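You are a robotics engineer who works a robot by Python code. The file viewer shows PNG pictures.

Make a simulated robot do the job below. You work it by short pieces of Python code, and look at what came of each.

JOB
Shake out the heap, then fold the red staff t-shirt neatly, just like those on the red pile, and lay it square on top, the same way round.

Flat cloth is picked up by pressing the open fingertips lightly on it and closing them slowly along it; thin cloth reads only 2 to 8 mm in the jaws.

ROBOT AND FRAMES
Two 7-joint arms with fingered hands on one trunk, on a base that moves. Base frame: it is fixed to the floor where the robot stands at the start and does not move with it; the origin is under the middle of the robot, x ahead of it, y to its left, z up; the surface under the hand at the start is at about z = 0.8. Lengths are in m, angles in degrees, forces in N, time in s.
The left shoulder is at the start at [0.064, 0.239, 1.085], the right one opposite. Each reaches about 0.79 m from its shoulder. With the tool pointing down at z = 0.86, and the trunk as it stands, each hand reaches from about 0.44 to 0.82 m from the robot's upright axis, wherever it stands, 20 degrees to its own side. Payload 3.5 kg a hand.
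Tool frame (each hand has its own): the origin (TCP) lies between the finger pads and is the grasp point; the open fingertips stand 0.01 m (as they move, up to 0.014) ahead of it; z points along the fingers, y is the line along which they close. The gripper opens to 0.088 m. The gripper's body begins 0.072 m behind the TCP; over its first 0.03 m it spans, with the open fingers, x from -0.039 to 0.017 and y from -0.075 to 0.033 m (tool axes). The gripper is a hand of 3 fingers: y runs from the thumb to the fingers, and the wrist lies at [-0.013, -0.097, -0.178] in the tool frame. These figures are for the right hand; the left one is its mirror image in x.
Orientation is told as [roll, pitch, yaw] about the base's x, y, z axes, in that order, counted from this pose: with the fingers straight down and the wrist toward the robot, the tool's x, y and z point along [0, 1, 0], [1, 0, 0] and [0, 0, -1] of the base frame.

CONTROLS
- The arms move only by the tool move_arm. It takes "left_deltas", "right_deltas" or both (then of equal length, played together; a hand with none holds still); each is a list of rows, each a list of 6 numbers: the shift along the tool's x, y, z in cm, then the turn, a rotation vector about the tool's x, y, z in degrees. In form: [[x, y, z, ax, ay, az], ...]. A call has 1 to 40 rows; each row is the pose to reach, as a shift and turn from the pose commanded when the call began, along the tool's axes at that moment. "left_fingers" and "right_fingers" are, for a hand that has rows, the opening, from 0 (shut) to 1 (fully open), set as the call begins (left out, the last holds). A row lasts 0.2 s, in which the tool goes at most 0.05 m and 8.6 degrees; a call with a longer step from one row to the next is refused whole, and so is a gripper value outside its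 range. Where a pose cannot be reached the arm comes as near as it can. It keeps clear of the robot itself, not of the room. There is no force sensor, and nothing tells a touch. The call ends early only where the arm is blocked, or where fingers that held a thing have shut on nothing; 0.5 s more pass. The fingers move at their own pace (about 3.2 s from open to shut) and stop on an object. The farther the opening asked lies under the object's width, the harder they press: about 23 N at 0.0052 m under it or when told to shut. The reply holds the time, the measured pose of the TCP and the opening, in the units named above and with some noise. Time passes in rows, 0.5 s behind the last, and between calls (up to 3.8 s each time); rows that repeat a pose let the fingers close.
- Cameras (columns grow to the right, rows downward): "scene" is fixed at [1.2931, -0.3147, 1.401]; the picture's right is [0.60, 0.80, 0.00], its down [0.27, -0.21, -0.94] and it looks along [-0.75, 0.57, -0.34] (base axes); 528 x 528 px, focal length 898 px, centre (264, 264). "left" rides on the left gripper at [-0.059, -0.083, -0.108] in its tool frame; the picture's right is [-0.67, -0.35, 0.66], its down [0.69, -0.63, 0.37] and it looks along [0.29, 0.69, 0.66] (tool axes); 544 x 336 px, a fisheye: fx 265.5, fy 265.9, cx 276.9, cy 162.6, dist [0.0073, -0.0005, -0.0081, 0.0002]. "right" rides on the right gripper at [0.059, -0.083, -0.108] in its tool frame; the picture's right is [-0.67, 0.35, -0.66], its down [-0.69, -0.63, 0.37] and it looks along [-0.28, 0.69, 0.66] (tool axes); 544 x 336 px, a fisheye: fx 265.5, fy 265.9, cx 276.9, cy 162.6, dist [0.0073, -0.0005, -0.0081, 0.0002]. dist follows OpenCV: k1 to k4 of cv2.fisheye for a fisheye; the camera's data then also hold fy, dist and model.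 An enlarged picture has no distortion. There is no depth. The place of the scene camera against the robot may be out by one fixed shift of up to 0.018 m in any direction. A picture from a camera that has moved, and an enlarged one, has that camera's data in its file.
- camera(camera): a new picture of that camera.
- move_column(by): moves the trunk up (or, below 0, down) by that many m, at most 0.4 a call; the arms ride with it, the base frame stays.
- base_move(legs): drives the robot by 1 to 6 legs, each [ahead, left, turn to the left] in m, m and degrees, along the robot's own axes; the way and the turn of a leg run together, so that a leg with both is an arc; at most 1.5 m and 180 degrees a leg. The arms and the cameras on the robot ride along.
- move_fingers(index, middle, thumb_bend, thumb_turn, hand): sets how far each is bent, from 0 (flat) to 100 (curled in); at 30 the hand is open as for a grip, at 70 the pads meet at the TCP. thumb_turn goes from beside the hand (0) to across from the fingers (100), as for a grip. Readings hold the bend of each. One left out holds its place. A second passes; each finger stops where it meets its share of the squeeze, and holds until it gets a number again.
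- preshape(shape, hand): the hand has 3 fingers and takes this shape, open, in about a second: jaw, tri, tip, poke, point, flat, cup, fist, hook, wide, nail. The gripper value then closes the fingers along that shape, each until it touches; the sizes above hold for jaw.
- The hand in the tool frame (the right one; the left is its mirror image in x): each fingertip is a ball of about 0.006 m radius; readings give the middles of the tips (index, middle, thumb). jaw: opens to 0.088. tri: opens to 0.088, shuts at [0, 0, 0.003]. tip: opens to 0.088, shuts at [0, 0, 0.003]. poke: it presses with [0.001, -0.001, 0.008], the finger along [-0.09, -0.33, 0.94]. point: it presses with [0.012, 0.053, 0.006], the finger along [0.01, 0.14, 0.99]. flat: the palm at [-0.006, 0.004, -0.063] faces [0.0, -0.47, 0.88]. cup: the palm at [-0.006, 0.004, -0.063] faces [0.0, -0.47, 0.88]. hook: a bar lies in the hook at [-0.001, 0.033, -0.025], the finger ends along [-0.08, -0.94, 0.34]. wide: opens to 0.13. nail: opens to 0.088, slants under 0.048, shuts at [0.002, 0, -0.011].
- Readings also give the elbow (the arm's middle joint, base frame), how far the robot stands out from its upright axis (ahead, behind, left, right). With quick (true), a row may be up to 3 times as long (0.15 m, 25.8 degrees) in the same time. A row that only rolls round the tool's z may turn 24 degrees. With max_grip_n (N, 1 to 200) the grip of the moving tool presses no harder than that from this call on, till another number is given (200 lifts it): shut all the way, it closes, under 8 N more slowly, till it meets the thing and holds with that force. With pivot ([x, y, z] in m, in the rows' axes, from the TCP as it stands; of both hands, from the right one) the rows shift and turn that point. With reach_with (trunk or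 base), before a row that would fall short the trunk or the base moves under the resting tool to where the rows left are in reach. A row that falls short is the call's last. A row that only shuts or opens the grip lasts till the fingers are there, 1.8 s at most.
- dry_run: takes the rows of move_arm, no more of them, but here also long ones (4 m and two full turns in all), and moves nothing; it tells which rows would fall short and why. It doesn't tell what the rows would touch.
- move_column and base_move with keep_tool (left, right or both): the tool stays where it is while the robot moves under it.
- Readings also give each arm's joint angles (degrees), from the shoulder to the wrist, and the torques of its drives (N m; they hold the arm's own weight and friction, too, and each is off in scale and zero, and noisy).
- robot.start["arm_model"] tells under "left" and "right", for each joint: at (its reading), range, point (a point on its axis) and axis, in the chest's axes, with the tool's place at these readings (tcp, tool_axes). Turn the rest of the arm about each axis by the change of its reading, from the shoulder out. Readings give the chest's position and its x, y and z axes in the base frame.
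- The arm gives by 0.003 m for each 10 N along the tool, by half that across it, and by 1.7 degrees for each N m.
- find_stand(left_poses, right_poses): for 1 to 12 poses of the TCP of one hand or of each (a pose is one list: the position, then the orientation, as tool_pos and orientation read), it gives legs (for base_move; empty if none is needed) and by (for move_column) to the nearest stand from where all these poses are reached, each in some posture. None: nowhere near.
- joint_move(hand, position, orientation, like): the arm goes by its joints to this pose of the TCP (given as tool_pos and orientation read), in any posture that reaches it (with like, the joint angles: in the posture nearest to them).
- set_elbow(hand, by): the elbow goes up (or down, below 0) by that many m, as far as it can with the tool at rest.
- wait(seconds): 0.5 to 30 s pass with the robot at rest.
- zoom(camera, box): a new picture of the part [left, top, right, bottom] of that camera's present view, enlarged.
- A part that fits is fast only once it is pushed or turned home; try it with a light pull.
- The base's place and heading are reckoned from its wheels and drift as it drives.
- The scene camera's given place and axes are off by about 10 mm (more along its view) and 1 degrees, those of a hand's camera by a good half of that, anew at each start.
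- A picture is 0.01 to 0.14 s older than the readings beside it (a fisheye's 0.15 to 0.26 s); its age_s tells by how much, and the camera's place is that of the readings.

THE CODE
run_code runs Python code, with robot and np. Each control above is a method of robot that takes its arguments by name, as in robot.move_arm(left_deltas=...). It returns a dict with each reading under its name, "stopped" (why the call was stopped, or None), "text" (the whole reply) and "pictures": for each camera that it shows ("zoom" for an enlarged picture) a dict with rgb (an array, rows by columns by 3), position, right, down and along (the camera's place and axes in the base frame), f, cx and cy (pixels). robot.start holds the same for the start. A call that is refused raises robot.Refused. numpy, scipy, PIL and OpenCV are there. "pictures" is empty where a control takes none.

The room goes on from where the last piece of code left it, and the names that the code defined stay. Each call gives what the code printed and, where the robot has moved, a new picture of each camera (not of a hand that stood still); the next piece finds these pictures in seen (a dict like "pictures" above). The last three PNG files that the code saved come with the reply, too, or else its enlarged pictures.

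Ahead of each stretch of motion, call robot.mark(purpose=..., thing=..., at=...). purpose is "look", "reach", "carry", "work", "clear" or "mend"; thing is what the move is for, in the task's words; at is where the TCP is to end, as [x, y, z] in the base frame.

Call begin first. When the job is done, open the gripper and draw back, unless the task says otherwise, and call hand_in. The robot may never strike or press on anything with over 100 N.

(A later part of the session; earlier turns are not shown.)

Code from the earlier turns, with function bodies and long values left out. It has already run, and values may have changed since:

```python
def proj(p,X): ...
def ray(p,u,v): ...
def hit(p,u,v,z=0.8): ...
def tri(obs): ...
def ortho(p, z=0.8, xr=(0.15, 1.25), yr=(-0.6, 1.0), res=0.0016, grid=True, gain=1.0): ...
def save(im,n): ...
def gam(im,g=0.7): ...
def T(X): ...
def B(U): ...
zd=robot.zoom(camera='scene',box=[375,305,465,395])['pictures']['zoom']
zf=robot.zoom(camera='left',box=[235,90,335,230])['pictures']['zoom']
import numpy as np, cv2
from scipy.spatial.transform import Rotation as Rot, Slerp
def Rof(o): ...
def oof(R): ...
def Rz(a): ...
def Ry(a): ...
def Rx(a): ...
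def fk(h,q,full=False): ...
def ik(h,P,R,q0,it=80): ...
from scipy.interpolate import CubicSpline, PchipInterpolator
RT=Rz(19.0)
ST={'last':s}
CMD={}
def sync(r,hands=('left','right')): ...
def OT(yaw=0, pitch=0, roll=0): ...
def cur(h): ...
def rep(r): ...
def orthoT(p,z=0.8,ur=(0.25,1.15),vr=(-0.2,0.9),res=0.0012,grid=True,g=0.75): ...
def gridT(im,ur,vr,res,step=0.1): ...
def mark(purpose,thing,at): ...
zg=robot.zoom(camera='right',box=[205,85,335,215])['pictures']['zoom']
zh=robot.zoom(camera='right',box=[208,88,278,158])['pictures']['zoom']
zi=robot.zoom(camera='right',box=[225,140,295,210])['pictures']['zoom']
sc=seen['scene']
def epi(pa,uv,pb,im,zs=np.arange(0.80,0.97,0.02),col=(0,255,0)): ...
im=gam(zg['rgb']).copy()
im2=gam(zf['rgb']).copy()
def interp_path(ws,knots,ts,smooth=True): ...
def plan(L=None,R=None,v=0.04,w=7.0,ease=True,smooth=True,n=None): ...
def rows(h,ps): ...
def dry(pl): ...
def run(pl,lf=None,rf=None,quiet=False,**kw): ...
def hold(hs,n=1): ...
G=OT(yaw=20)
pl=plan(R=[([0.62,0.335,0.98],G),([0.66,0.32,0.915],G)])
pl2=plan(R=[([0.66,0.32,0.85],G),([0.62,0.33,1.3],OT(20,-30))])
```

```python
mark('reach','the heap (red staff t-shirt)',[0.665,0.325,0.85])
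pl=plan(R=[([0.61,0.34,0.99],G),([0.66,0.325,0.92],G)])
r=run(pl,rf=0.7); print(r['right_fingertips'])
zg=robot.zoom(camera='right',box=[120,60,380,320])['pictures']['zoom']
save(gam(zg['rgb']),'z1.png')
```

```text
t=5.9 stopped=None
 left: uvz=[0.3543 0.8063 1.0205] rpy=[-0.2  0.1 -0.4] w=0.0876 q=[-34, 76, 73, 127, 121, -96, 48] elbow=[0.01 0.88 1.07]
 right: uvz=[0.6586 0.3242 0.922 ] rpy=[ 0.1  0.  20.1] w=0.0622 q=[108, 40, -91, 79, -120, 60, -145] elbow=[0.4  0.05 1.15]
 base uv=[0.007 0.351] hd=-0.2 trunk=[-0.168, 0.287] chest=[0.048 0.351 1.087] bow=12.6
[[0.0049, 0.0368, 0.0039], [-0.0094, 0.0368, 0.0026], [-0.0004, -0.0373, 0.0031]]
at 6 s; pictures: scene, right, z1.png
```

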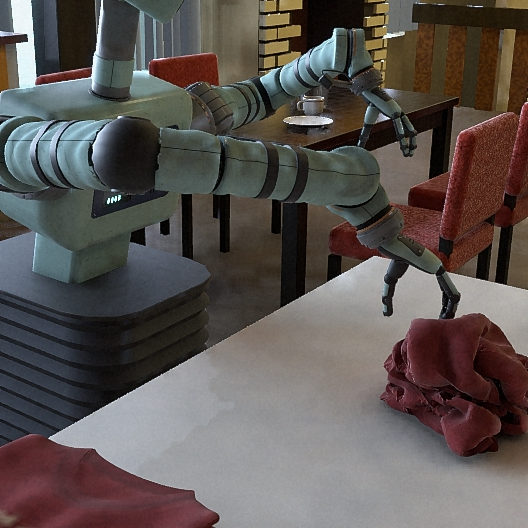

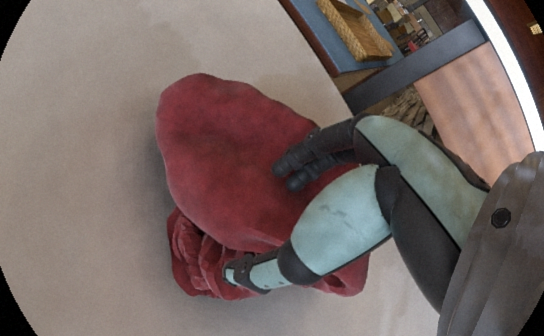

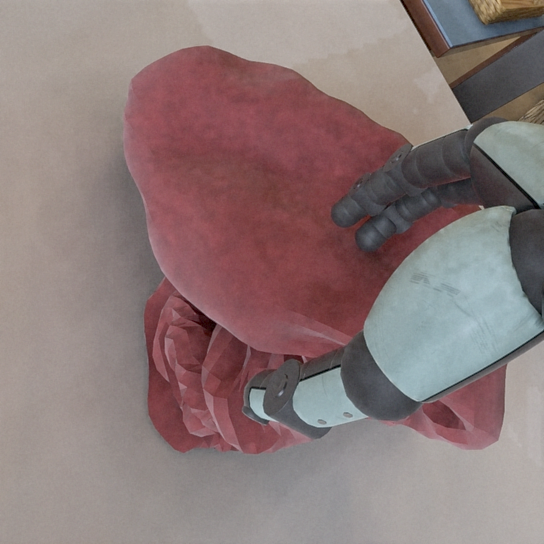

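```python
def tips(r,h):
    return np.array(r[h+'_tool_pos'])+np.array(r[h+'_fingertips'])@Rof(r[h+'_orientation']).T
zs_=robot.zoom(camera='scene',box=[350,250,490,390])['pictures']['zoom']
im=gam(zs_['rgb']).copy()
for q in proj(zs_,tips(r,'right')): cv2.circle(im,(int(q[0]),int(q[1])),3,(0,255,0),-1); print(q)
save(im,'z1.png')
im=gam(zg['rgb']).copy()
for q in proj(zg,tips(r,'right')): cv2.circle(im,(int(q[0]),int(q[1])),3,(0,255,0),-1); print(q)
save(im,'z2.png')
def sweep(ps,ur,vr,zs,res=0.001,win=21):
    best=None; sc_=[]
    for z in zs:
        ims=[cv2.cvtColor(orthoT(p,z,ur,vr,res,grid=False),cv2.COLOR_RGB2GRAY).astype(np.float32) for p in ps]
        ims=[cv2.GaussianBlur(i,(0,0),1.2)-cv2.GaussianBlur(i,(0,0),6) for i in ims]
        f=lambda a:cv2.blur(a,(win,win))
        a,b=ims
        sc_.append(f(a*b)/np.sqrt(f(a*a)*f(b*b)+1e-3))
    sc_=np.array(sc_); return np.array(zs)[sc_.argmax(0)],sc_.max(0)
zprev=zh
Z,S=sweep([zg,zh],(0.6,0.85),(0.2,0.5),np.arange(0.8,0.96,0.002),res=0.0006,win=41)
import matplotlib; matplotlib.use('Agg'); import matplotlib.pyplot as plt
plt.figure(figsize=(7,6)); plt.imshow(np.where(S>0.55,Z,np.nan),extent=[0.5,0.2,0.6,0.85],cmap='turbo'); plt.colorbar(); plt.savefig('z3.png'); plt.close()
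```

```text
[330.58605705 250.45844187]
[328.32977791 262.6790923 ]
[122.46597868 234.75344901]
[351.15141931 208.67606623]
[376.76484747 231.67374283]
[278.31450348 389.21709518]
Traceback (most recent call last):
  File "code13", line 22, in <module>
    import matplotlib; matplotlib.use('Agg'); import matplotlib.pyplot as plt
    ^^^^^^^^^^^^^^^^^
ModuleNotFoundError: No module named 'matplotlib'
at 6 s; pictures: z1.png, z2.png
```

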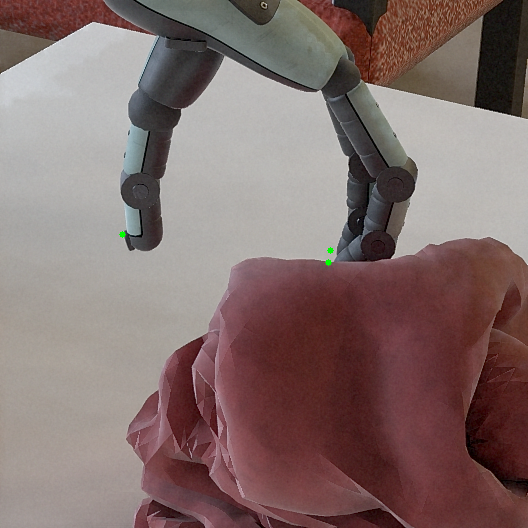

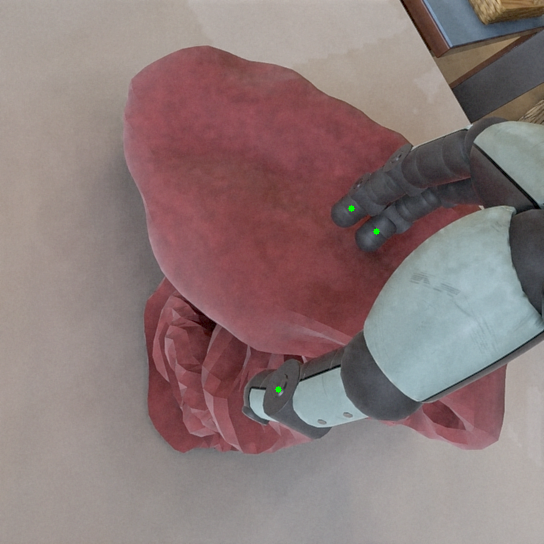

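```python
def showZ(Z,S,ur,vr,res,lo,hi,thr=0.55,step=0.05):
    im=cv2.applyColorMap(np.clip((Z-lo)/(hi-lo)*255,0,255).astype(np.uint8),cv2.COLORMAP_TURBO)[...,::-1].copy()
    im[S<thr]=0
    im=gridT(im,ur,vr,res,step)
    for i in range(30,Z.shape[0],60):
        for j in range(30,Z.shape[1],60):
            if S[i,j]>thr: cv2.putText(im,f'{Z[i,j]:.3f}'[1:],(j-12,i),0,0.35,(255,255,255),1)
    return im
zprev=None
# previous right-hand pictures: zh, zi and the stand picture
Z1,S1=sweep([zg,zh],(0.6,0.88),(0.15,0.5),np.arange(0.8,0.98,0.002),res=0.0006,win=41)
Z2,S2=sweep([zg,zi],(0.6,0.88),(0.15,0.5),np.arange(0.8,0.98,0.002),res=0.0006,win=41)
Z=np.where(S1>S2,Z1,Z2);S=np.maximum(S1,S2)
save(showZ(Z,S,(0.6,0.88),(0.15,0.5),0.0006,0.8,0.96),'z3.png')
im=gam(zg['rgb']).copy()
for uv,c in [((232,265),(0,255,0)),((245,497),(255,255,0)),((480,245),(0,255,255))]:
    epi(zs_,uv,zg,im,col=c,zs=np.arange(0.8,0.97,0.01))
save(im,'z2.png')
```

```text
at 6 s; pictures: z3.png, z2.png
```

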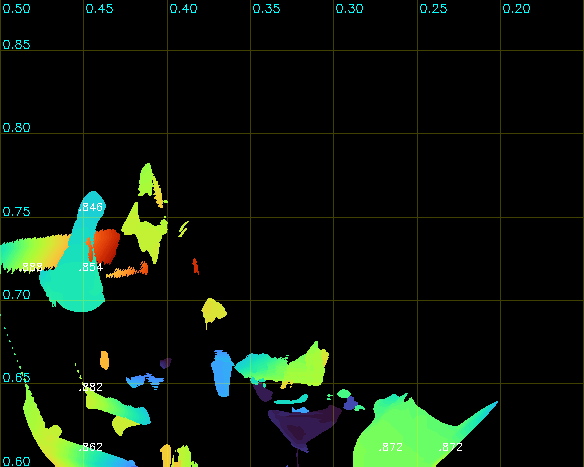

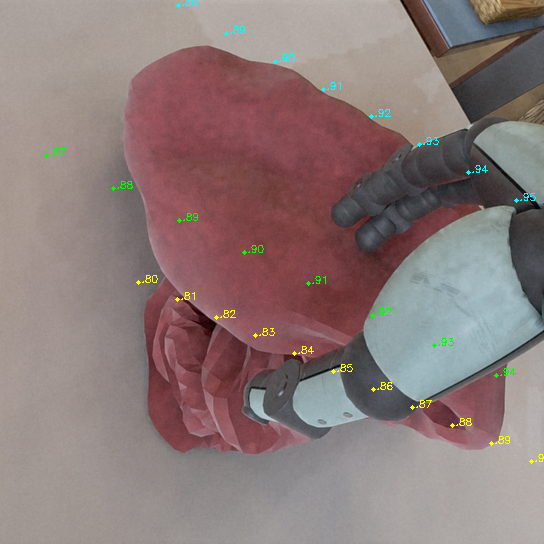

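```python
pl=plan(R=[([0.668,0.322,0.878],G)],v=0.015)
r=run(pl,quiet=True)
r=run(hold(['right'],4),rf=0.0)
r=robot.wait(seconds=1.0); rep(r)
z=robot.zoom(camera='scene',box=[350,250,528,428])['pictures']['zoom']; save(gam(z['rgb']),'z1.png')
```

```text
t=10.8 stopped=None
 left: uvz=[0.3544 0.8063 1.0204] rpy=[-0.2  0.1 -0.4] w=0.0876 q=[-34, 76, 73, 127, 121, -96, 48] elbow=[0.01 0.88 1.07]
 right: uvz=[0.6666 0.3214 0.8804] rpy=[ 0.1  0.  20.1] w=0.0 q=[104, 38, -92, 76, -123, 56, -144] elbow=[0.4  0.06 1.13]
 base uv=[0.007 0.351] hd=-0.2 trunk=[-0.168, 0.287] chest=[0.048 0.351 1.087] bow=12.6
t=11.9 stopped=None
 left: uvz=[0.3544 0.8063 1.0204] rpy=[-0.2  0.1 -0.4] w=0.0876 q=[-34, 76, 73, 127, 121, -96, 48] elbow=[0.01 0.88 1.07]
 right: uvz=[0.6666 0.3214 0.8804] rpy=[ 0.1  0.  20.1] w=0.0 q=[104, 38, -92, 76, -123, 56, -144] elbow=[0.4  0.06 1.13]
 base uv=[0.007 0.351] hd=-0.2 trunk=[-0.168, 0.287] chest=[0.048 0.351 1.087] bow=12.6
at 12 s; pictures: scene, right, z1.png
```

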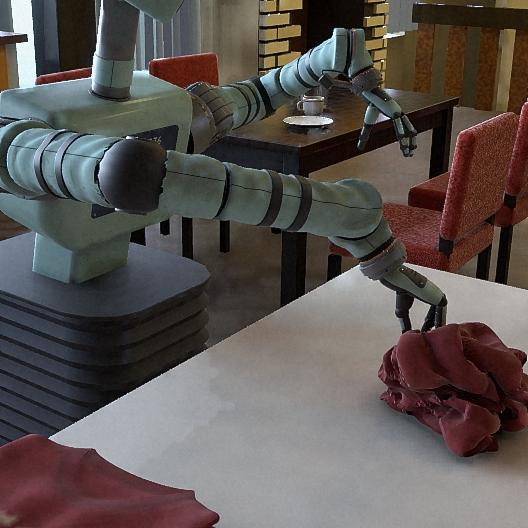

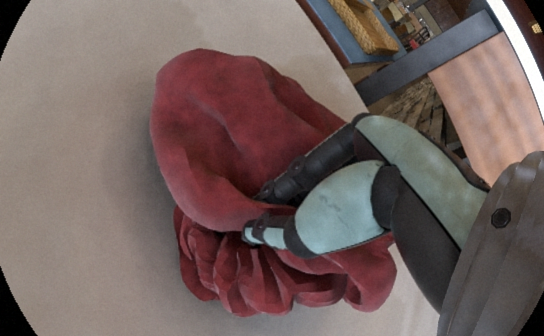

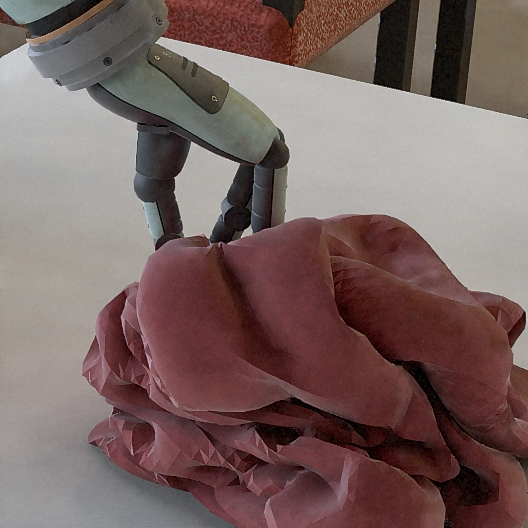

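```python
print(ST['last']['right_fingertips'],ST['last']['right_bend'])
mark('work','shake out the heap',[0.60,0.33,1.6])
pl=plan(R=[([0.66,0.322,0.98],G),([0.62,0.33,1.32],OT(20,-25))],v=0.035)
r=run(pl); print(r['right_fingertips'],r['right_bend'])
```

```text
[[0.0061, 0.002, 0.0039], [-0.0081, 0.0042, 0.0038], [0.0009, -0.0108, 0.0041]] [70.0, 70.0, 70.0, 100.0]
t=15.5 stopped=None
 left: uvz=[0.3544 0.8063 1.0204] rpy=[-0.2  0.1 -0.4] w=0.0876 q=[-34, 76, 73, 127, 120, -96, 48] elbow=[0.01 0.88 1.07]
 right: uvz=[0.6183 0.3293 1.3219] rpy=[ -0.1 -24.7  19.7] w=0.0 q=[141, 49, -80, 70, -113, 76, -161] elbow=[0.32 0.05 1.31]
 base uv=[0.007 0.351] hd=-0.2 trunk=[-0.168, 0.287] chest=[0.047 0.351 1.087] bow=12.6
[[0.0061, 0.002, 0.0039], [-0.0079, 0.004, 0.0052], [0.0009, -0.0108, 0.0041]] [70.0, 70.0, 70.0, 100.0]
at 16 s; pictures: scene, right
```

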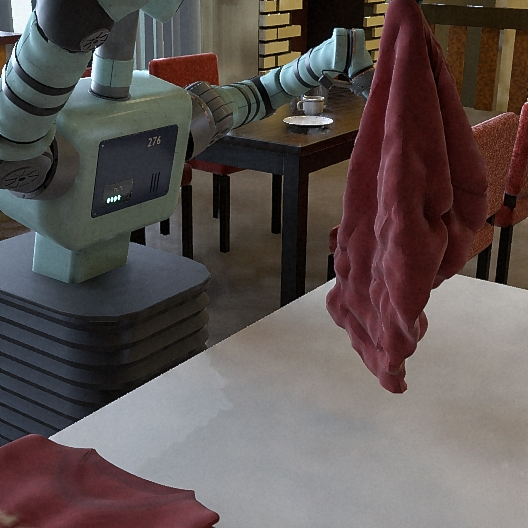

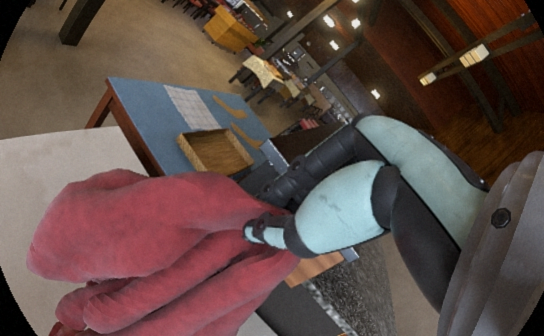

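```python
z=robot.zoom(camera='scene',box=[300,0,520,220])['pictures']['zoom']; save(gam(z['rgb'],0.6),'z1.png')
z=robot.zoom(camera='scene',box=[300,190,520,410])['pictures']['zoom']; save(gam(z['rgb'],0.6),'z2.png')
z=robot.camera(camera='left')['pictures']['left']; save(gam(z['rgb'],0.8),'z3.png')
def hitv(p,u,v,vv):
    d=T(ray(p,u,v)); o=T(p['position']); return o+d*(vv-o[1])/d[1]
print(hitv(seen['scene'],400,393,0.33))
```

```text
[0.64806756 0.33       0.79375692]
at 19 s; pictures: z1.png, z2.png, z3.png
```

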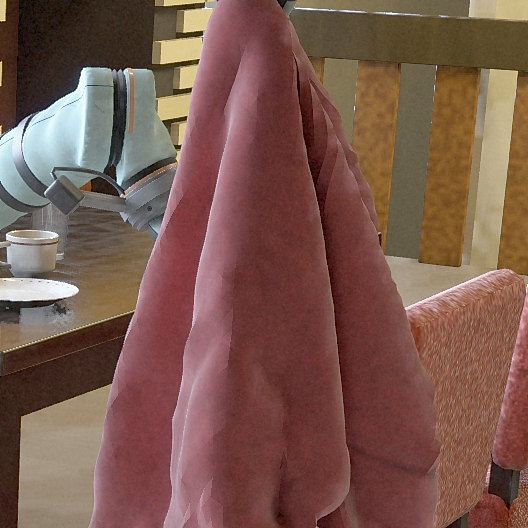

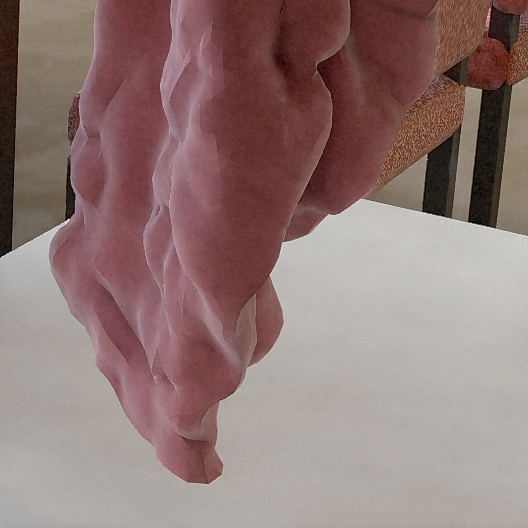

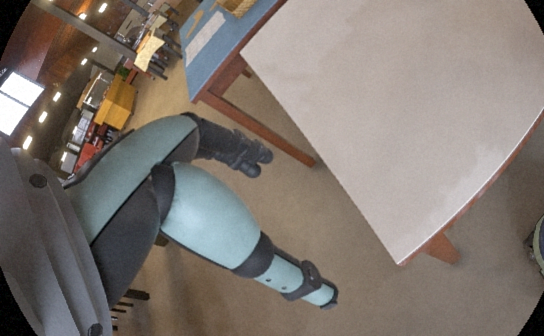

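```python
r=robot.move_column(by=0.22); sync(r); rep(r)
p,R=cur('right')
seq=[]
for k in range(3):
    seq+=[(p+[0.03,0,0.06],R),(p+[-0.02,0,-0.075],R)]
seq+=[(p+[0.0,0,-0.03],R),(p+[0.0,0,-0.03],R)]
pl={'right':seq}
r=run(pl,quick=True)
```

```text
t=21.9 stopped=None
 left: uvz=[0.3546 0.8069 1.239 ] rpy=[-0.1  0.1 -0.3] w=0.0876 q=[-34, 89, 52, 119, 112, -84, 46] elbow=[-0.01  0.89  1.34]
 right: uvz=[0.6201 0.3298 1.5405] rpy=[ -0.2 -25.3  19.8] w=0.0 q=[127, 38, -84, 52, -103, 66, -169] elbow=[0.27 0.09 1.54]
 base uv=[0.007 0.351] hd=-0.2 trunk=[-0.388, 0.067] chest=[-0.014  0.352  1.313] bow=0.9
OFF right 0.0405 0.5
t: 23.4
left_tool_pos: [0.0729, 0.8781, 1.2399]
left_orientation: [-0.1, 0.0, 18.7]
left_gripper_width: 0.0876
left_shape: jaw
left_bend: [30.0, 30.0, 30.0, 97.0]
left_fingertips: [[-0.0049, 0.0496, 0.0025], [0.009, 0.05, 0.0031], [0.0005, -0.0496, 0.0002]]
left_joint angles: [-33.4, 88.8, 51.8, 118.9, 112.5, -84.4, 45.6]
left_joint torques: [2.78, 8.31, 8.06, -0.74, -0.02, 0.26, 0.14]
left_elbow: [-0.298, 0.838, 1.336]
right_tool_pos: [0.4818, 0.513, 1.5509]
right_orientation: [0.3, -25.1, 38.6]
right_gripper_width: 0.0
right_shape: jaw
right_bend: [70.0, 70.0, 70.0, 100.0]
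right_fingertips: 
t=23.4 stopped=None
 left: uvz=[0.3548 0.8065 1.2399] rpy=[-0.1  0.  -0.3] w=0.0876 q=[-33, 89, 52, 119, 112, -84, 46] elbow=[-0.01  0.89  1.34]
 right: uvz=[0.6226 0.3282 1.5509] rpy=[  0.3 -25.1  19.6] w=0.0 q=[133, 36, -98, 47, -87, 61, -172] elbow=[0.26 0.11 1.55]
 base uv=[0.007 0.351] hd=-0.2 trunk=[-0.388, 0.067] chest=[-0.015  0.352  1.313] bow=0.8
at 23 s; pictures: scene, right, left
```

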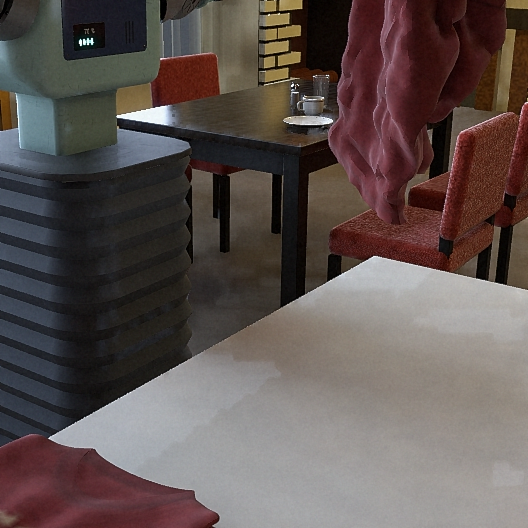

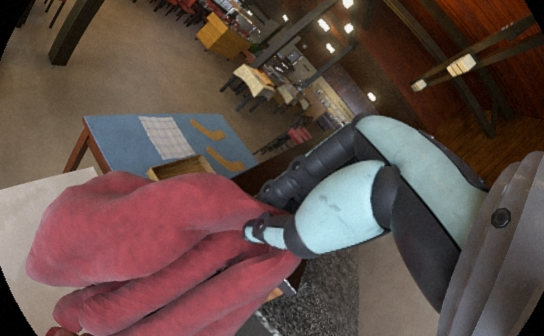

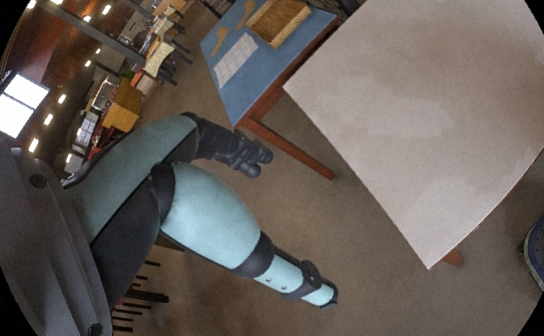

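```python
print(r['text'][600:])
z=robot.zoom(camera='scene',box=[295,0,528,233])['pictures']['zoom']; save(gam(z['rgb'],0.6),'z1.png')
```

```text
[[0.0061, 0.002, 0.0039], [-0.0079, 0.004, 0.0052], [0.0009, -0.0108, 0.0041]]
right_joint angles: [132.9, 36.3, -97.5, 47.4, -86.8, 61.3, -172.4]
right_joint torques: [15.24, 5.51, 3.78, -4.38, -0.14, -0.81, 0.0]
right_elbow: [0.208, 0.185, 1.553]
right hand out of reach, approached as far as the arm can: row 1 (row 1: joint 7 at its end (1 is at the shoulder); short by 0.057 m and 0.0 degrees)
right joints allow a turn about the tool's z of: [50.0, 0.0]
trunk travel left (down, up): [-0.388, 0.067]
robot x, y, heading: [-0.1077, 0.3342, 18.8]
stands out: [0.64, 0.24, 0.6, 0.31]
chest position: [-0.1283, 0.3279, 1.3134]
chest axes: [[0.9475, 0.3193, -0.0147], [-0.3194, 0.9476, -0.0018], [0.0133, 0.0064, 0.9999]]
at 24 s; pictures: z1.png
```

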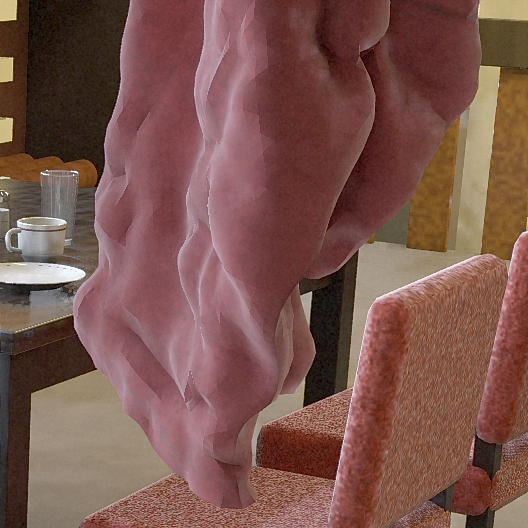

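```python
def chest(r=None):
    r=r or ST['last']; return np.array(r['chest axes']).T,np.array(r['chest position'])
def ikT(h,p,R,q0=None,r=None):
    C,cp=chest(r); q0=ST['last'][h+'_joint angles'] if q0 is None else q0
    return ik(h,C.T@(B(p)-cp),C.T@RT@R,q0)
def track(h,ps,q0=None):
    q=ST['last'][h+'_joint angles'] if q0 is None else q0; out=[]
    for p,R in ps:
        q,e=ikT(h,p,R,q); out.append((q,e))
    return out
for p in ([0.55,0.30,1.5],[0.52,0.2,1.5],[0.52,0.2,1.6]):
  for yaw,pit,roll in [(20,-25,0),(0,-25,0),(45,-25,0),(20,-50,0),(20,-25,25),(20,-25,-25),(20,0,0)]:
    pl=plan(R=[(p,OT(yaw,pit,roll))]); q,e=track('right',pl['right'])[-1]
    print(p,(yaw,pit,roll),q.round(),round(e,4))
```

```text
[0.55, 0.3, 1.5] (20, -25, 0) [ 138.   54. -103.   85.  -98.   54. -147.] 0.0001
[0.55, 0.3, 1.5] (0, -25, 0) [ 147.   45. -113.   83. -106.   66. -128.] 0.0001
[0.55, 0.3, 1.5] (45, -25, 0) [ 114.   56.  -70.   78.  -90.   61. -170.] 0.075
[0.55, 0.3, 1.5] (20, -50, 0) [ 135.   62. -105.  106. -152.   47.  -95.] 0.0003
[0.55, 0.3, 1.5] (20, -25, 25) [ 122.   61.  -87.   84.  -79.   44. -155.] 0.0001
[0.55, 0.3, 1.5] (20, -25, -25) [ 149.   43. -116.   85. -111.   65. -145.] 0.0001
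[0.55, 0.3, 1.5] (20, 0, 0) [ 133.   38.  -95.   50.  -90.   91. -170.] 0.0713
[0.52, 0.2, 1.5] (20, -25, 0) [ 138.   72. -103.   97.  -96.   55. -155.] 0.0004
[0.52, 0.2, 1.5] (0, -25, 0) [ 149.   64. -115.   98. -110.   66. -132.] 0.0001
[0.52, 0.2, 1.5] (45, -25, 0) [ 104.   70.  -57.   86.  -90.   69. -170.] 0.1155
[0.52, 0.2, 1.5] (20, -50, 0) [ 134.   82. -104.  116. -146.   40. -106.] 0.0003
[0.52, 0.2, 1.5] (20, -25, 25) [ 120.   78.  -85.   91.  -72.   49. -168.] 0.0001
[0.52, 0.2, 1.5] (20, -25, -25) [ 152.   62. -118.  100. -115.   65. -148.] 0.0001
[0.52, 0.2, 1.5] (20, 0, 0) [ 133.   57.  -96.   68.  -90.   91. -170.] 0.0762
[0.52, 0.2, 1.6] (20, -25, 0) [ 141.   64.  -96.   75.  -90.   70. -170.] 0.0206
[0.52, 0.2, 1.6] (0, -25, 0) [ 152.   58. -111.   76.  -99.   75. -154.] 0.0003
[0.52, 0.2, 1.6] (45, -25, 0) [ 119.   61.  -61.   61.  -90.   84. -170.] 0.1745
[0.52, 0.2, 1.6] (20, -50, 0) [ 143.   77. -102.  100. -117.   40. -131.] 0.0002
[0.52, 0.2, 1.6] (20, -25, 25) [ 116.   66.  -61.   70.  -89.   76. -170.] 0.0304
[0.52, 0.2, 1.6] (20, -25, -25) [ 154.   56. -113.   79. -103.   72. -170.] 0.0008
[0.52, 0.2, 1.6] (20, 0, 0) [ 140.   42.  -99.   32.  -90.  109. -170.] 0.1855
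at 24 s; pictures: none, as the robot has not moved
```

```python
def okdry(pl):
    n=len(next(iter(pl.values()))); idx=list(range(n)) if n<=40 else sorted(set(np.linspace(0,n-1,40).round().astype(int)))
    r=robot.dry_run(**{h+'_deltas':rows(h,[ps[i] for i in idx]) for h,ps in pl.items()})
    ok=r['text'].startswith('every row is in reach')
    if not ok: print('DRY',n,r['text'])
    return ok
Rs=OT(10,-48); p=np.array([0.60,0.33,1.50])
seq=[(np.array([0.61,0.33,1.50]),OT(15,-37)),(p+[-0.01,0,-0.06],Rs)]
for k in range(3):
    seq+=[(p+[0.02,0,0.07],Rs),(p+[-0.02,0,-0.065],Rs)]
seq+=[(p+[0.0,0,-0.02],Rs),(p+[0.0,0,-0.02],Rs)]
pl={'right':seq}
mark('work','shake out the heap',p)
if okdry(pl):
    r=run(pl,quick=True); print(r['text'][-500:])
    z=robot.zoom(camera='scene',box=[260,0,528,300])['pictures']['zoom']; save(gam(z['rgb'],0.6),'z1.png')
```

```text
t=27.8 stopped=None
 left: uvz=[0.3545 0.8066 1.2405] rpy=[-0.1  0.  -0.3] w=0.0876 q=[-34, 89, 52, 119, 113, -85, 46] elbow=[-0.01  0.89  1.34]
 right: uvz=[0.6007 0.3289 1.48  ] rpy=[ -0. -48.  10.] w=0.0 q=[139, 46, -114, 94, -149, 52, -90] elbow=[0.23 0.06 1.57]
 base uv=[0.007 0.351] hd=-0.2 trunk=[-0.388, 0.067] chest=[-0.015  0.351  1.313] bow=0.9
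]
right_joint angles: [139.1, 46.2, -114.1, 93.7, -149.4, 52.2, -89.9]
right_joint torques: [12.74, 4.74, 4.88, -5.64, -0.45, -0.15, 0.04]
right_elbow: [0.196, 0.13, 1.572]
right joints allow a turn about the tool's z of: [110.0, -120.0]
trunk travel left (down, up): [-0.388, 0.067]
robot x, y, heading: [-0.1077, 0.3342, 18.8]
stands out: [0.61, 0.24, 0.6, 0.36]
chest position: [-0.1282, 0.3276, 1.3129]
chest axes: [[0.9475, 0.3193, -0.0149], [-0.3194, 0.9476, -0.0016], [0.0136, 0.0062, 0.9999]]
at 28 s; pictures: scene, right, z1.png
```

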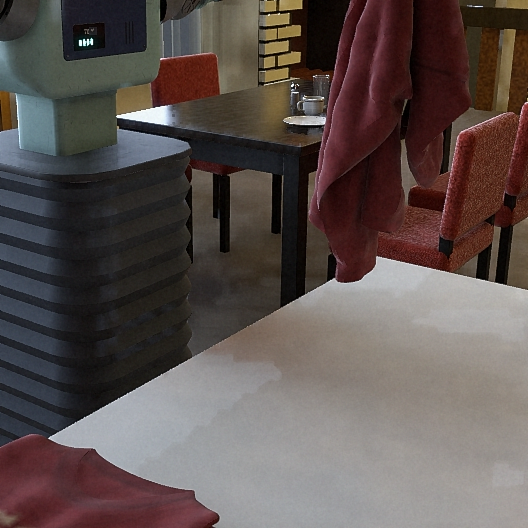

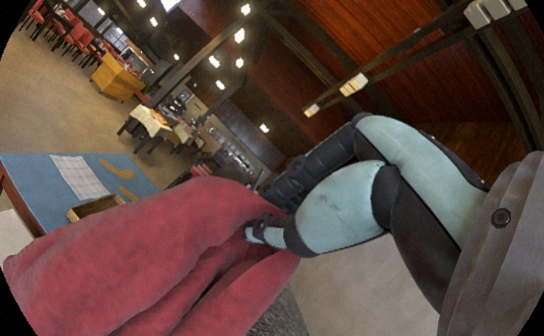

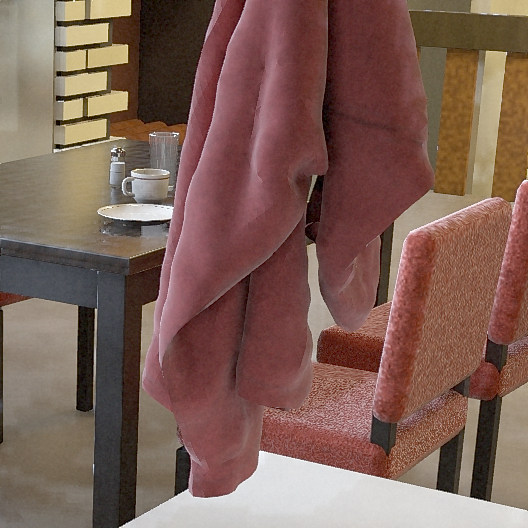

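```python
za=robot.zoom(camera='scene',box=[360,20,490,190])['pictures']['zoom']; save(gam(za['rgb'],0.55),'z1.png')
zb=robot.zoom(camera='scene',box=[290,150,420,290])['pictures']['zoom']; save(gam(zb['rgb'],0.55),'z2.png')
zc=robot.zoom(camera='right',box=[0,130,320,336])['pictures']['zoom']; save(gam(zc['rgb'],0.7),'z3.png')
```

```text
at 30 s; pictures: z1.png, z2.png, z3.png
```

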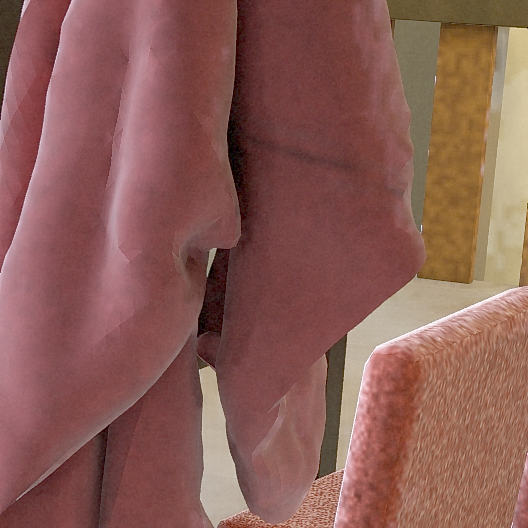

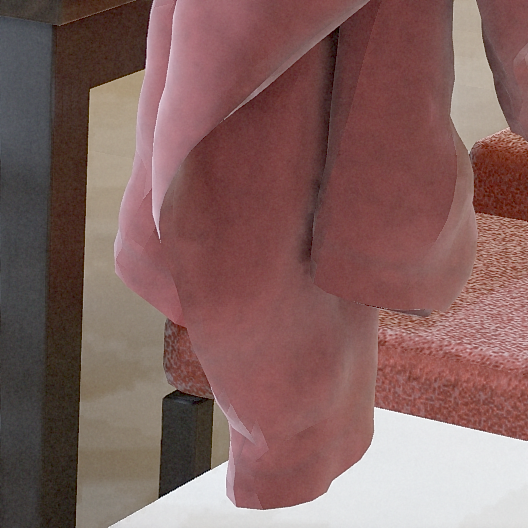

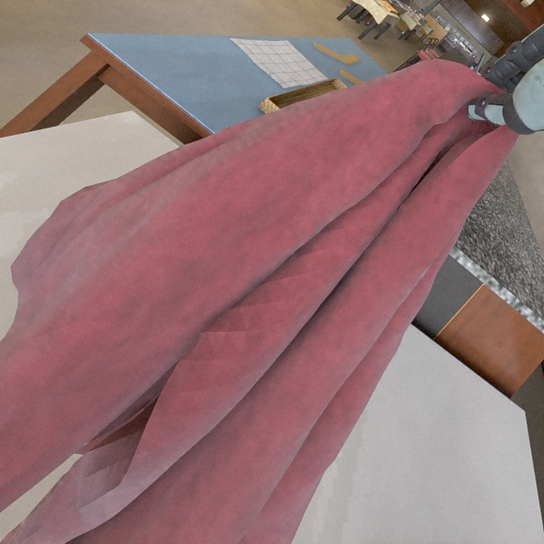

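```python
GL=OT(10,0,-85)
pl=plan(L=[([0.43,0.60,1.14],GL)])
print(track('left',pl['left'])[-1])
mark('reach','a corner of the red staff t-shirt',[0.58,0.36,1.0])
if okdry(pl):
    r=run(pl)
    zl=robot.zoom(camera='left',box=[220,0,544,336])['pictures']['zoom']; save(gam(zl['rgb'],0.8),'z1.png')
```

```text
(array([-5.80362336e+00,  4.94419718e+01,  6.67621473e-03,  1.13620826e+02,
        1.23172538e+02, -3.39624210e+01,  3.23926444e+01]), np.float64(8.39923616708605e-05))
t=33.8 stopped=None
 left: uvz=[0.4282 0.5987 1.1432] rpy=[-85.1  -0.1  10.1] w=0.0876 q=[-7, 48, 2, 115, 120, -35, 35] elbow=[0.02 0.81 1.11]
 right: uvz=[0.6008 0.3292 1.4791] rpy=[  0.  -47.9   9.9] w=0.0 q=[139, 46, -115, 94, -150, 52, -89] elbow=[0.23 0.06 1.57]
 base uv=[0.007 0.351] hd=-0.2 trunk=[-0.388, 0.067] chest=[-0.014  0.351  1.314] bow=0.8
at 34 s; pictures: scene, left, z1.png
```

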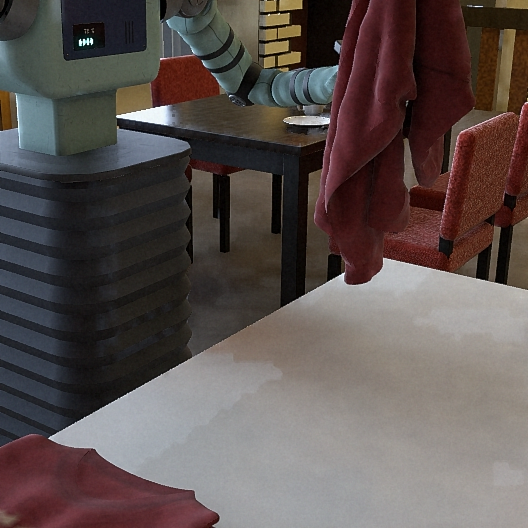

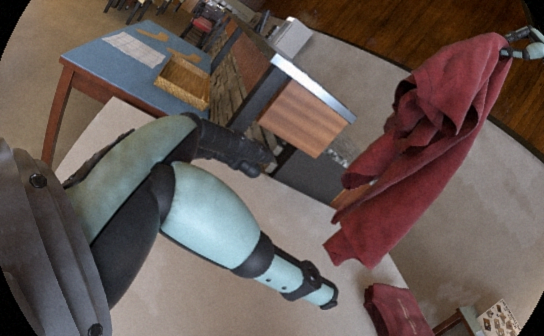

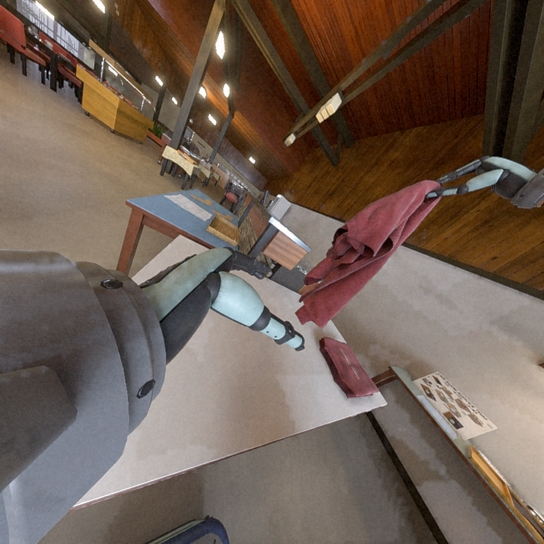

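```python
def tiles(cam,box,size=110):
    l,t,rr,b=box; out=[]
    nx=max(1,int(np.ceil((rr-l)/size))); ny=max(1,int(np.ceil((b-t)/size)))
    xs=np.linspace(l,rr,nx+1); ys=np.linspace(t,b,ny+1)
    W,H=(528,528) if cam=='scene' else (544,336)
    for i in range(nx):
        for j in range(ny):
            bx=[int(max(0,xs[i]-4)),int(max(0,ys[j]-4)),int(min(W,xs[i+1]+4)),int(min(H,ys[j+1]+4))]
            out.append(robot.zoom(camera=cam,box=bx)['pictures']['zoom'])
    return out
def sample(ts,X):
    im=np.zeros(X.shape[:-1]+(3,),np.float32); ws=np.zeros(X.shape[:-1],np.float32)
    for p in ts:
        uv=proj(p,X).astype(np.float32); H,W=p['rgb'].shape[:2]
        w=np.clip(np.minimum(np.minimum(uv[...,0],W-1-uv[...,0]),np.minimum(uv[...,1],H-1-uv[...,1])),0,60)**2*p['f']**2/1e6
        im+=w[...,None]*cv2.remap(p['rgb'],uv[...,0],uv[...,1],cv2.INTER_LINEAR); ws+=w
    return (im/np.maximum(ws,1e-6)[...,None]).astype(np.uint8)
def vcam(ts,target,f=1000,W=700,H=1000):
    pos=ts[0]['position']; al=B(target)-pos; al/=np.linalg.norm(al)
    ri=np.cross(al,[0,0,1.]); ri/=np.linalg.norm(ri); dn=np.cross(al,ri)
    uu,vv=np.meshgrid(np.arange(W)-W/2,np.arange(H)-H/2)
    X=pos+al+uu[...,None]/f*ri+vv[...,None]/f*dn
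    return dict(position=pos,along=al,right=ri,down=dn,f=f,cx=W/2,cy=H/2,rgb=sample(ts,X))
ts=tiles('left',[315,20,525,280],90)
vl=vcam(ts,[0.6,0.33,1.2],f=760,W=560,H=1100); save(gam(vl['rgb'],0.65),'z1.png')
ts2=tiles('scene',[290,0,490,300],110)
vs=vcam(ts2,[0.6,0.33,1.13],f=2800,W=640,H=960); save(gam(vs['rgb'],0.6),'z2.png')
```

```text
at 34 s; pictures: z1.png, z2.png
```

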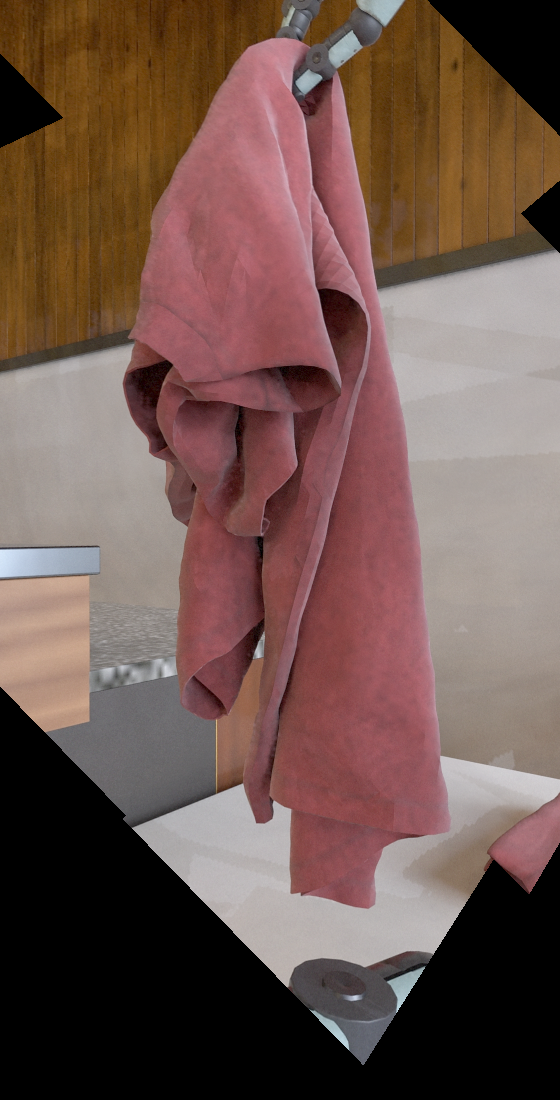

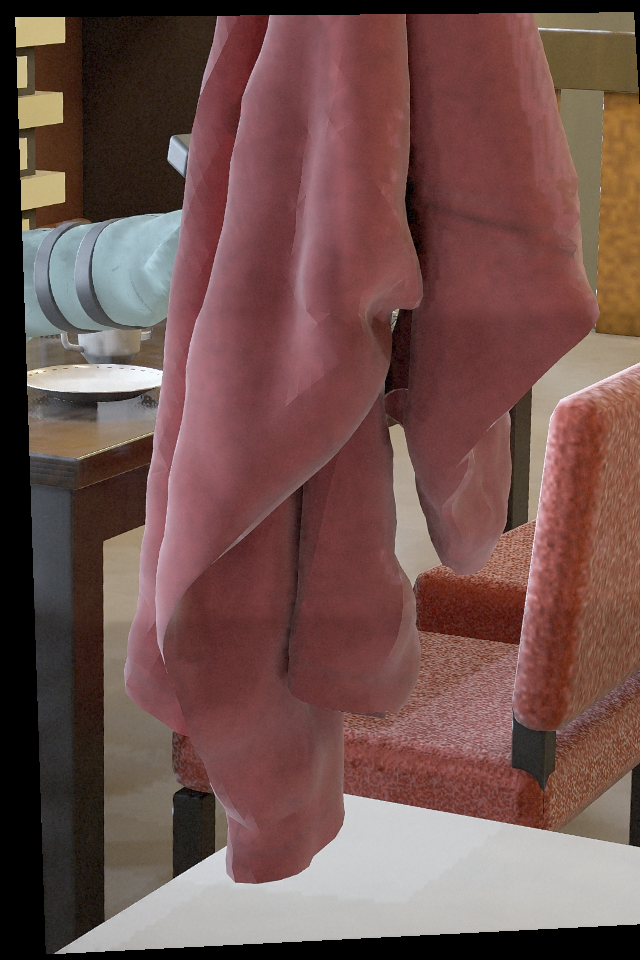

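```python
def triT(obs):
    X,e=tri(obs); return T(X).round(4),np.round(e,4)
print('A',triT([(vl,262,822),(vs,378,716)]))
print('A2',triT([(vl,246,790),(vs,418,660)]))
print('B',triT([(vl,292,893),(vs,232,880)]),triT([(vl,373,906),(vs,232,880)]),triT([(vl,292,893),(vs,342,825)]))
print('flute',triT([(vl,448,830),(vs,126,690)]))
print('sleeve',triT([(vl,210,717),(vs,470,573)]))
ta=tiles('left',[315,190,395,275],50)
v2=vcam(ta,[0.58,0.35,0.98],f=2200,W=800,H=800); save(gam(v2['rgb'],0.65),'z1.png')
tb=tiles('scene',[305,180,420,295],115)
v3=vcam(tb,[0.58,0.35,0.98],f=5000,W=700,H=700); save(gam(v3['rgb'],0.55),'z2.png')
```

```text
A (array([0.6288, 0.3182, 1.0299]), array([0.0046, 0.0046]))
A2 (array([0.6397, 0.3264, 1.0522]), array([0.0087, 0.0087]))
B (array([0.6054, 0.2784, 0.9706]), array([0.0196, 0.0196])) (array([0.5835, 0.2634, 0.9676]), array([0.007, 0.007])) (array([0.6167, 0.3049, 0.9831]), array([0.0058, 0.0058]))
flute (array([0.5208, 0.2851, 1.0383]), array([0.0066, 0.0066]))
sleeve (array([0.6667, 0.3261, 1.094 ]), array([0.0061, 0.0061]))
at 34 s; pictures: z1.png, z2.png
```

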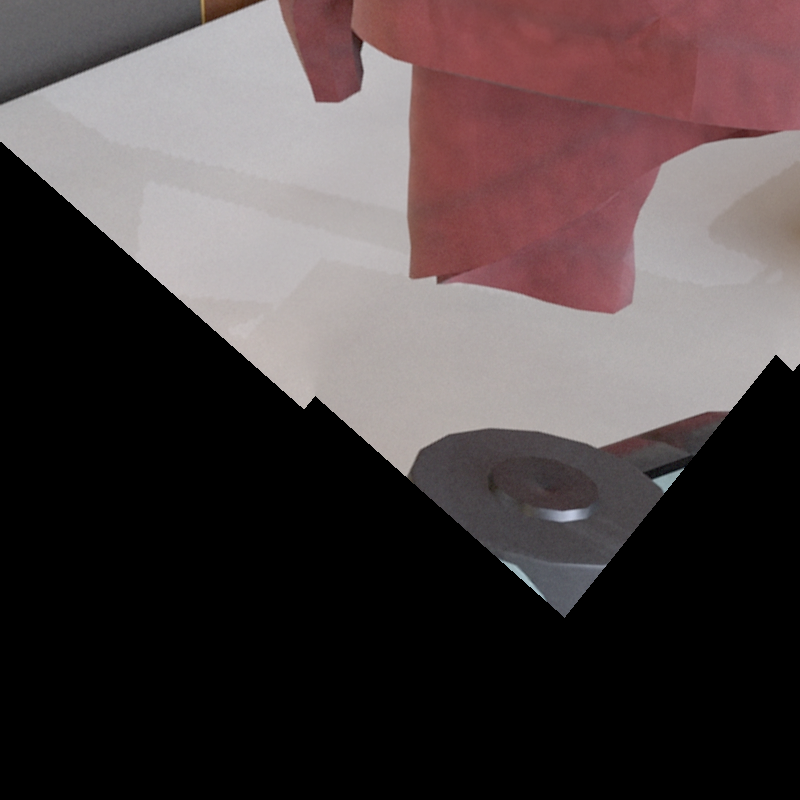

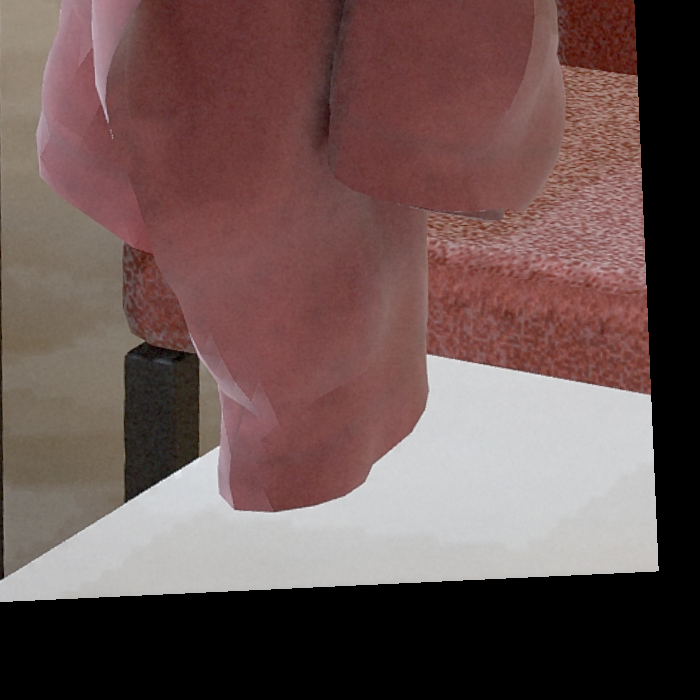

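```python
GL=OT(30,0,-90)
pl=plan(L=[([0.555,0.44,1.04],GL)])
mark('reach','a hem corner of the red staff t-shirt',[0.625,0.325,1.045])
v2_old,vl_old=v2,vl
if okdry(pl):
    r=run(pl,lf=0.45)
    ta=tiles('left',[270,60,470,300],80)
    v2=vcam(ta,[0.61,0.32,1.06],f=1100,W=800,H=900); save(gam(v2['rgb'],0.65),'z1.png')
    tb=tiles('scene',[300,150,450,300],150)
    v3=vcam(tb,[0.60,0.35,1.0],f=4200,W=700,H=700); save(gam(v3['rgb'],0.55),'z2.png')
```

```text
t=36.6 stopped=None
 left: uvz=[0.5533 0.4388 1.0432] rpy=[-90.    0.3  30. ] w=0.0403 q=[10, 8, -13, 91, 52, -12, 54] elbow=[0.1  0.62 1.02]
 right: uvz=[0.6013 0.328  1.4793] rpy=[  0.1 -48.    9.9] w=0.0 q=[140, 46, -115, 94, -150, 52, -89] elbow=[0.23 0.06 1.57]
 base uv=[0.007 0.351] hd=-0.2 trunk=[-0.388, 0.067] chest=[-0.014  0.35   1.314] bow=0.9
at 37 s; pictures: scene, left, z1.png, z2.png
```

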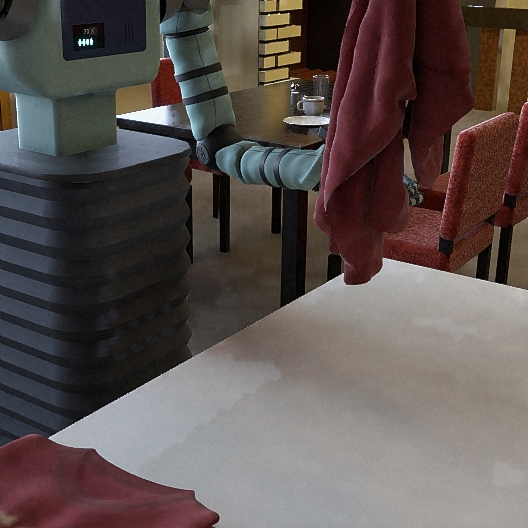

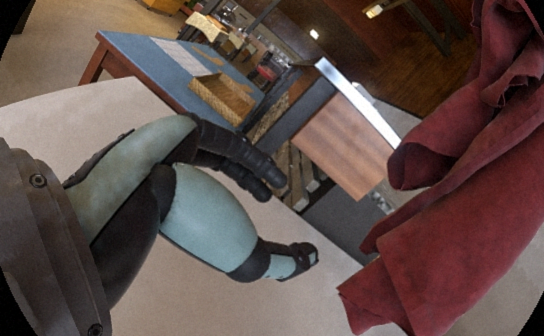

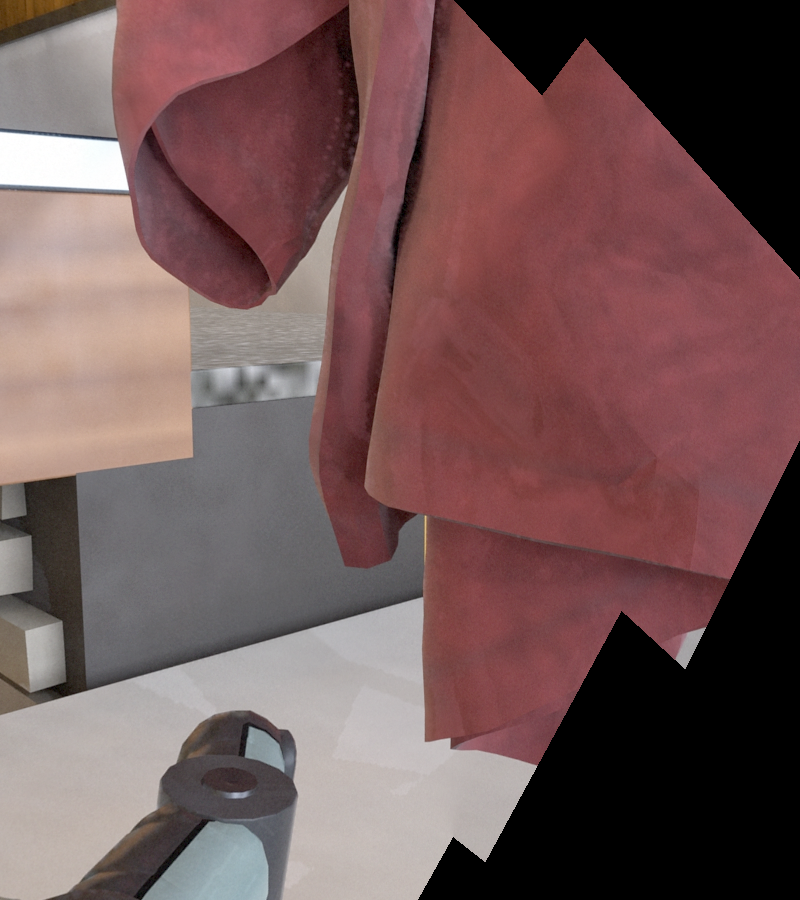

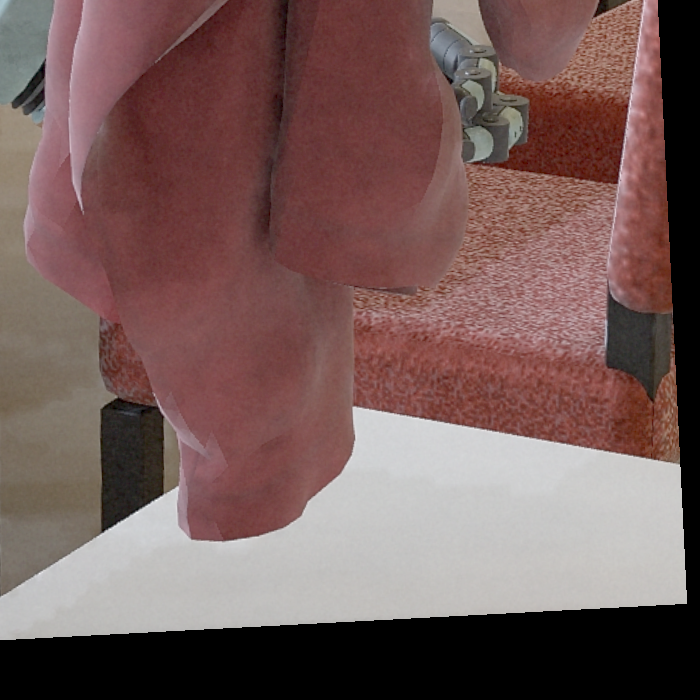

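```python
print('A left',triT([(v2_old,316,101),(v2,343,565)]),triT([(v2_old,360,88),(v2,393,558)]))
print('flute edge',triT([(v2_old,411,277),(v2,426,741)]),triT([(v2_old,438,283),(v2,451,749)]))
print('panel',triT([(v2_old,352,30),(v2,366,487)]))
print('panel2',triT([(v2_old,693,118),(v2,690,568)]))
print('sleeve',triT([(vl_old,212,718),(v2,250,307)]))
ta=tiles('left',[340,205,410,275],70)
v4=vcam(ta,[0.625,0.32,1.04],f=3500,W=700,H=700); save(gam(v4['rgb'],0.6),'z1.png')
print(T(tips(r,'left')))
im=gam(v3['rgb']).copy()
for q in proj(v3,tips(r,'left')): cv2.circle(im,(int(q[0]),int(q[1])),3,(0,255,0),-1); print(q)
save(im,'z2.png')
```

```text
A left (array([0.619 , 0.3295, 1.0331]), array([0.0005, 0.0005])) (array([0.6186, 0.3141, 1.0318]), array([0.0003, 0.0003]))
flute edge (array([0.5953, 0.3256, 0.9957]), array([0.0001, 0.0001])) (array([0.5889, 0.324 , 0.9954]), array([0.0002, 0.0002]))
panel (array([0.6038, 0.3356, 1.0547]), array([0.0003, 0.0003]))
panel2 (array([0.5241, 0.3319, 1.0525]), array([0.0013, 0.0013]))
sleeve (array([0.6564, 0.328 , 1.0917]), array([0.0002, 0.0002]))
[[0.57539895 0.4485302  1.04767427]
 [0.57628899 0.44904406 1.0338687 ]
 [0.53127211 0.42351543 1.0435398 ]]
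[416.18486606 107.61688898]
[419.18194495 149.42841543]
[256.5805786  122.87014617]
at 37 s; pictures: z1.png, z2.png
```

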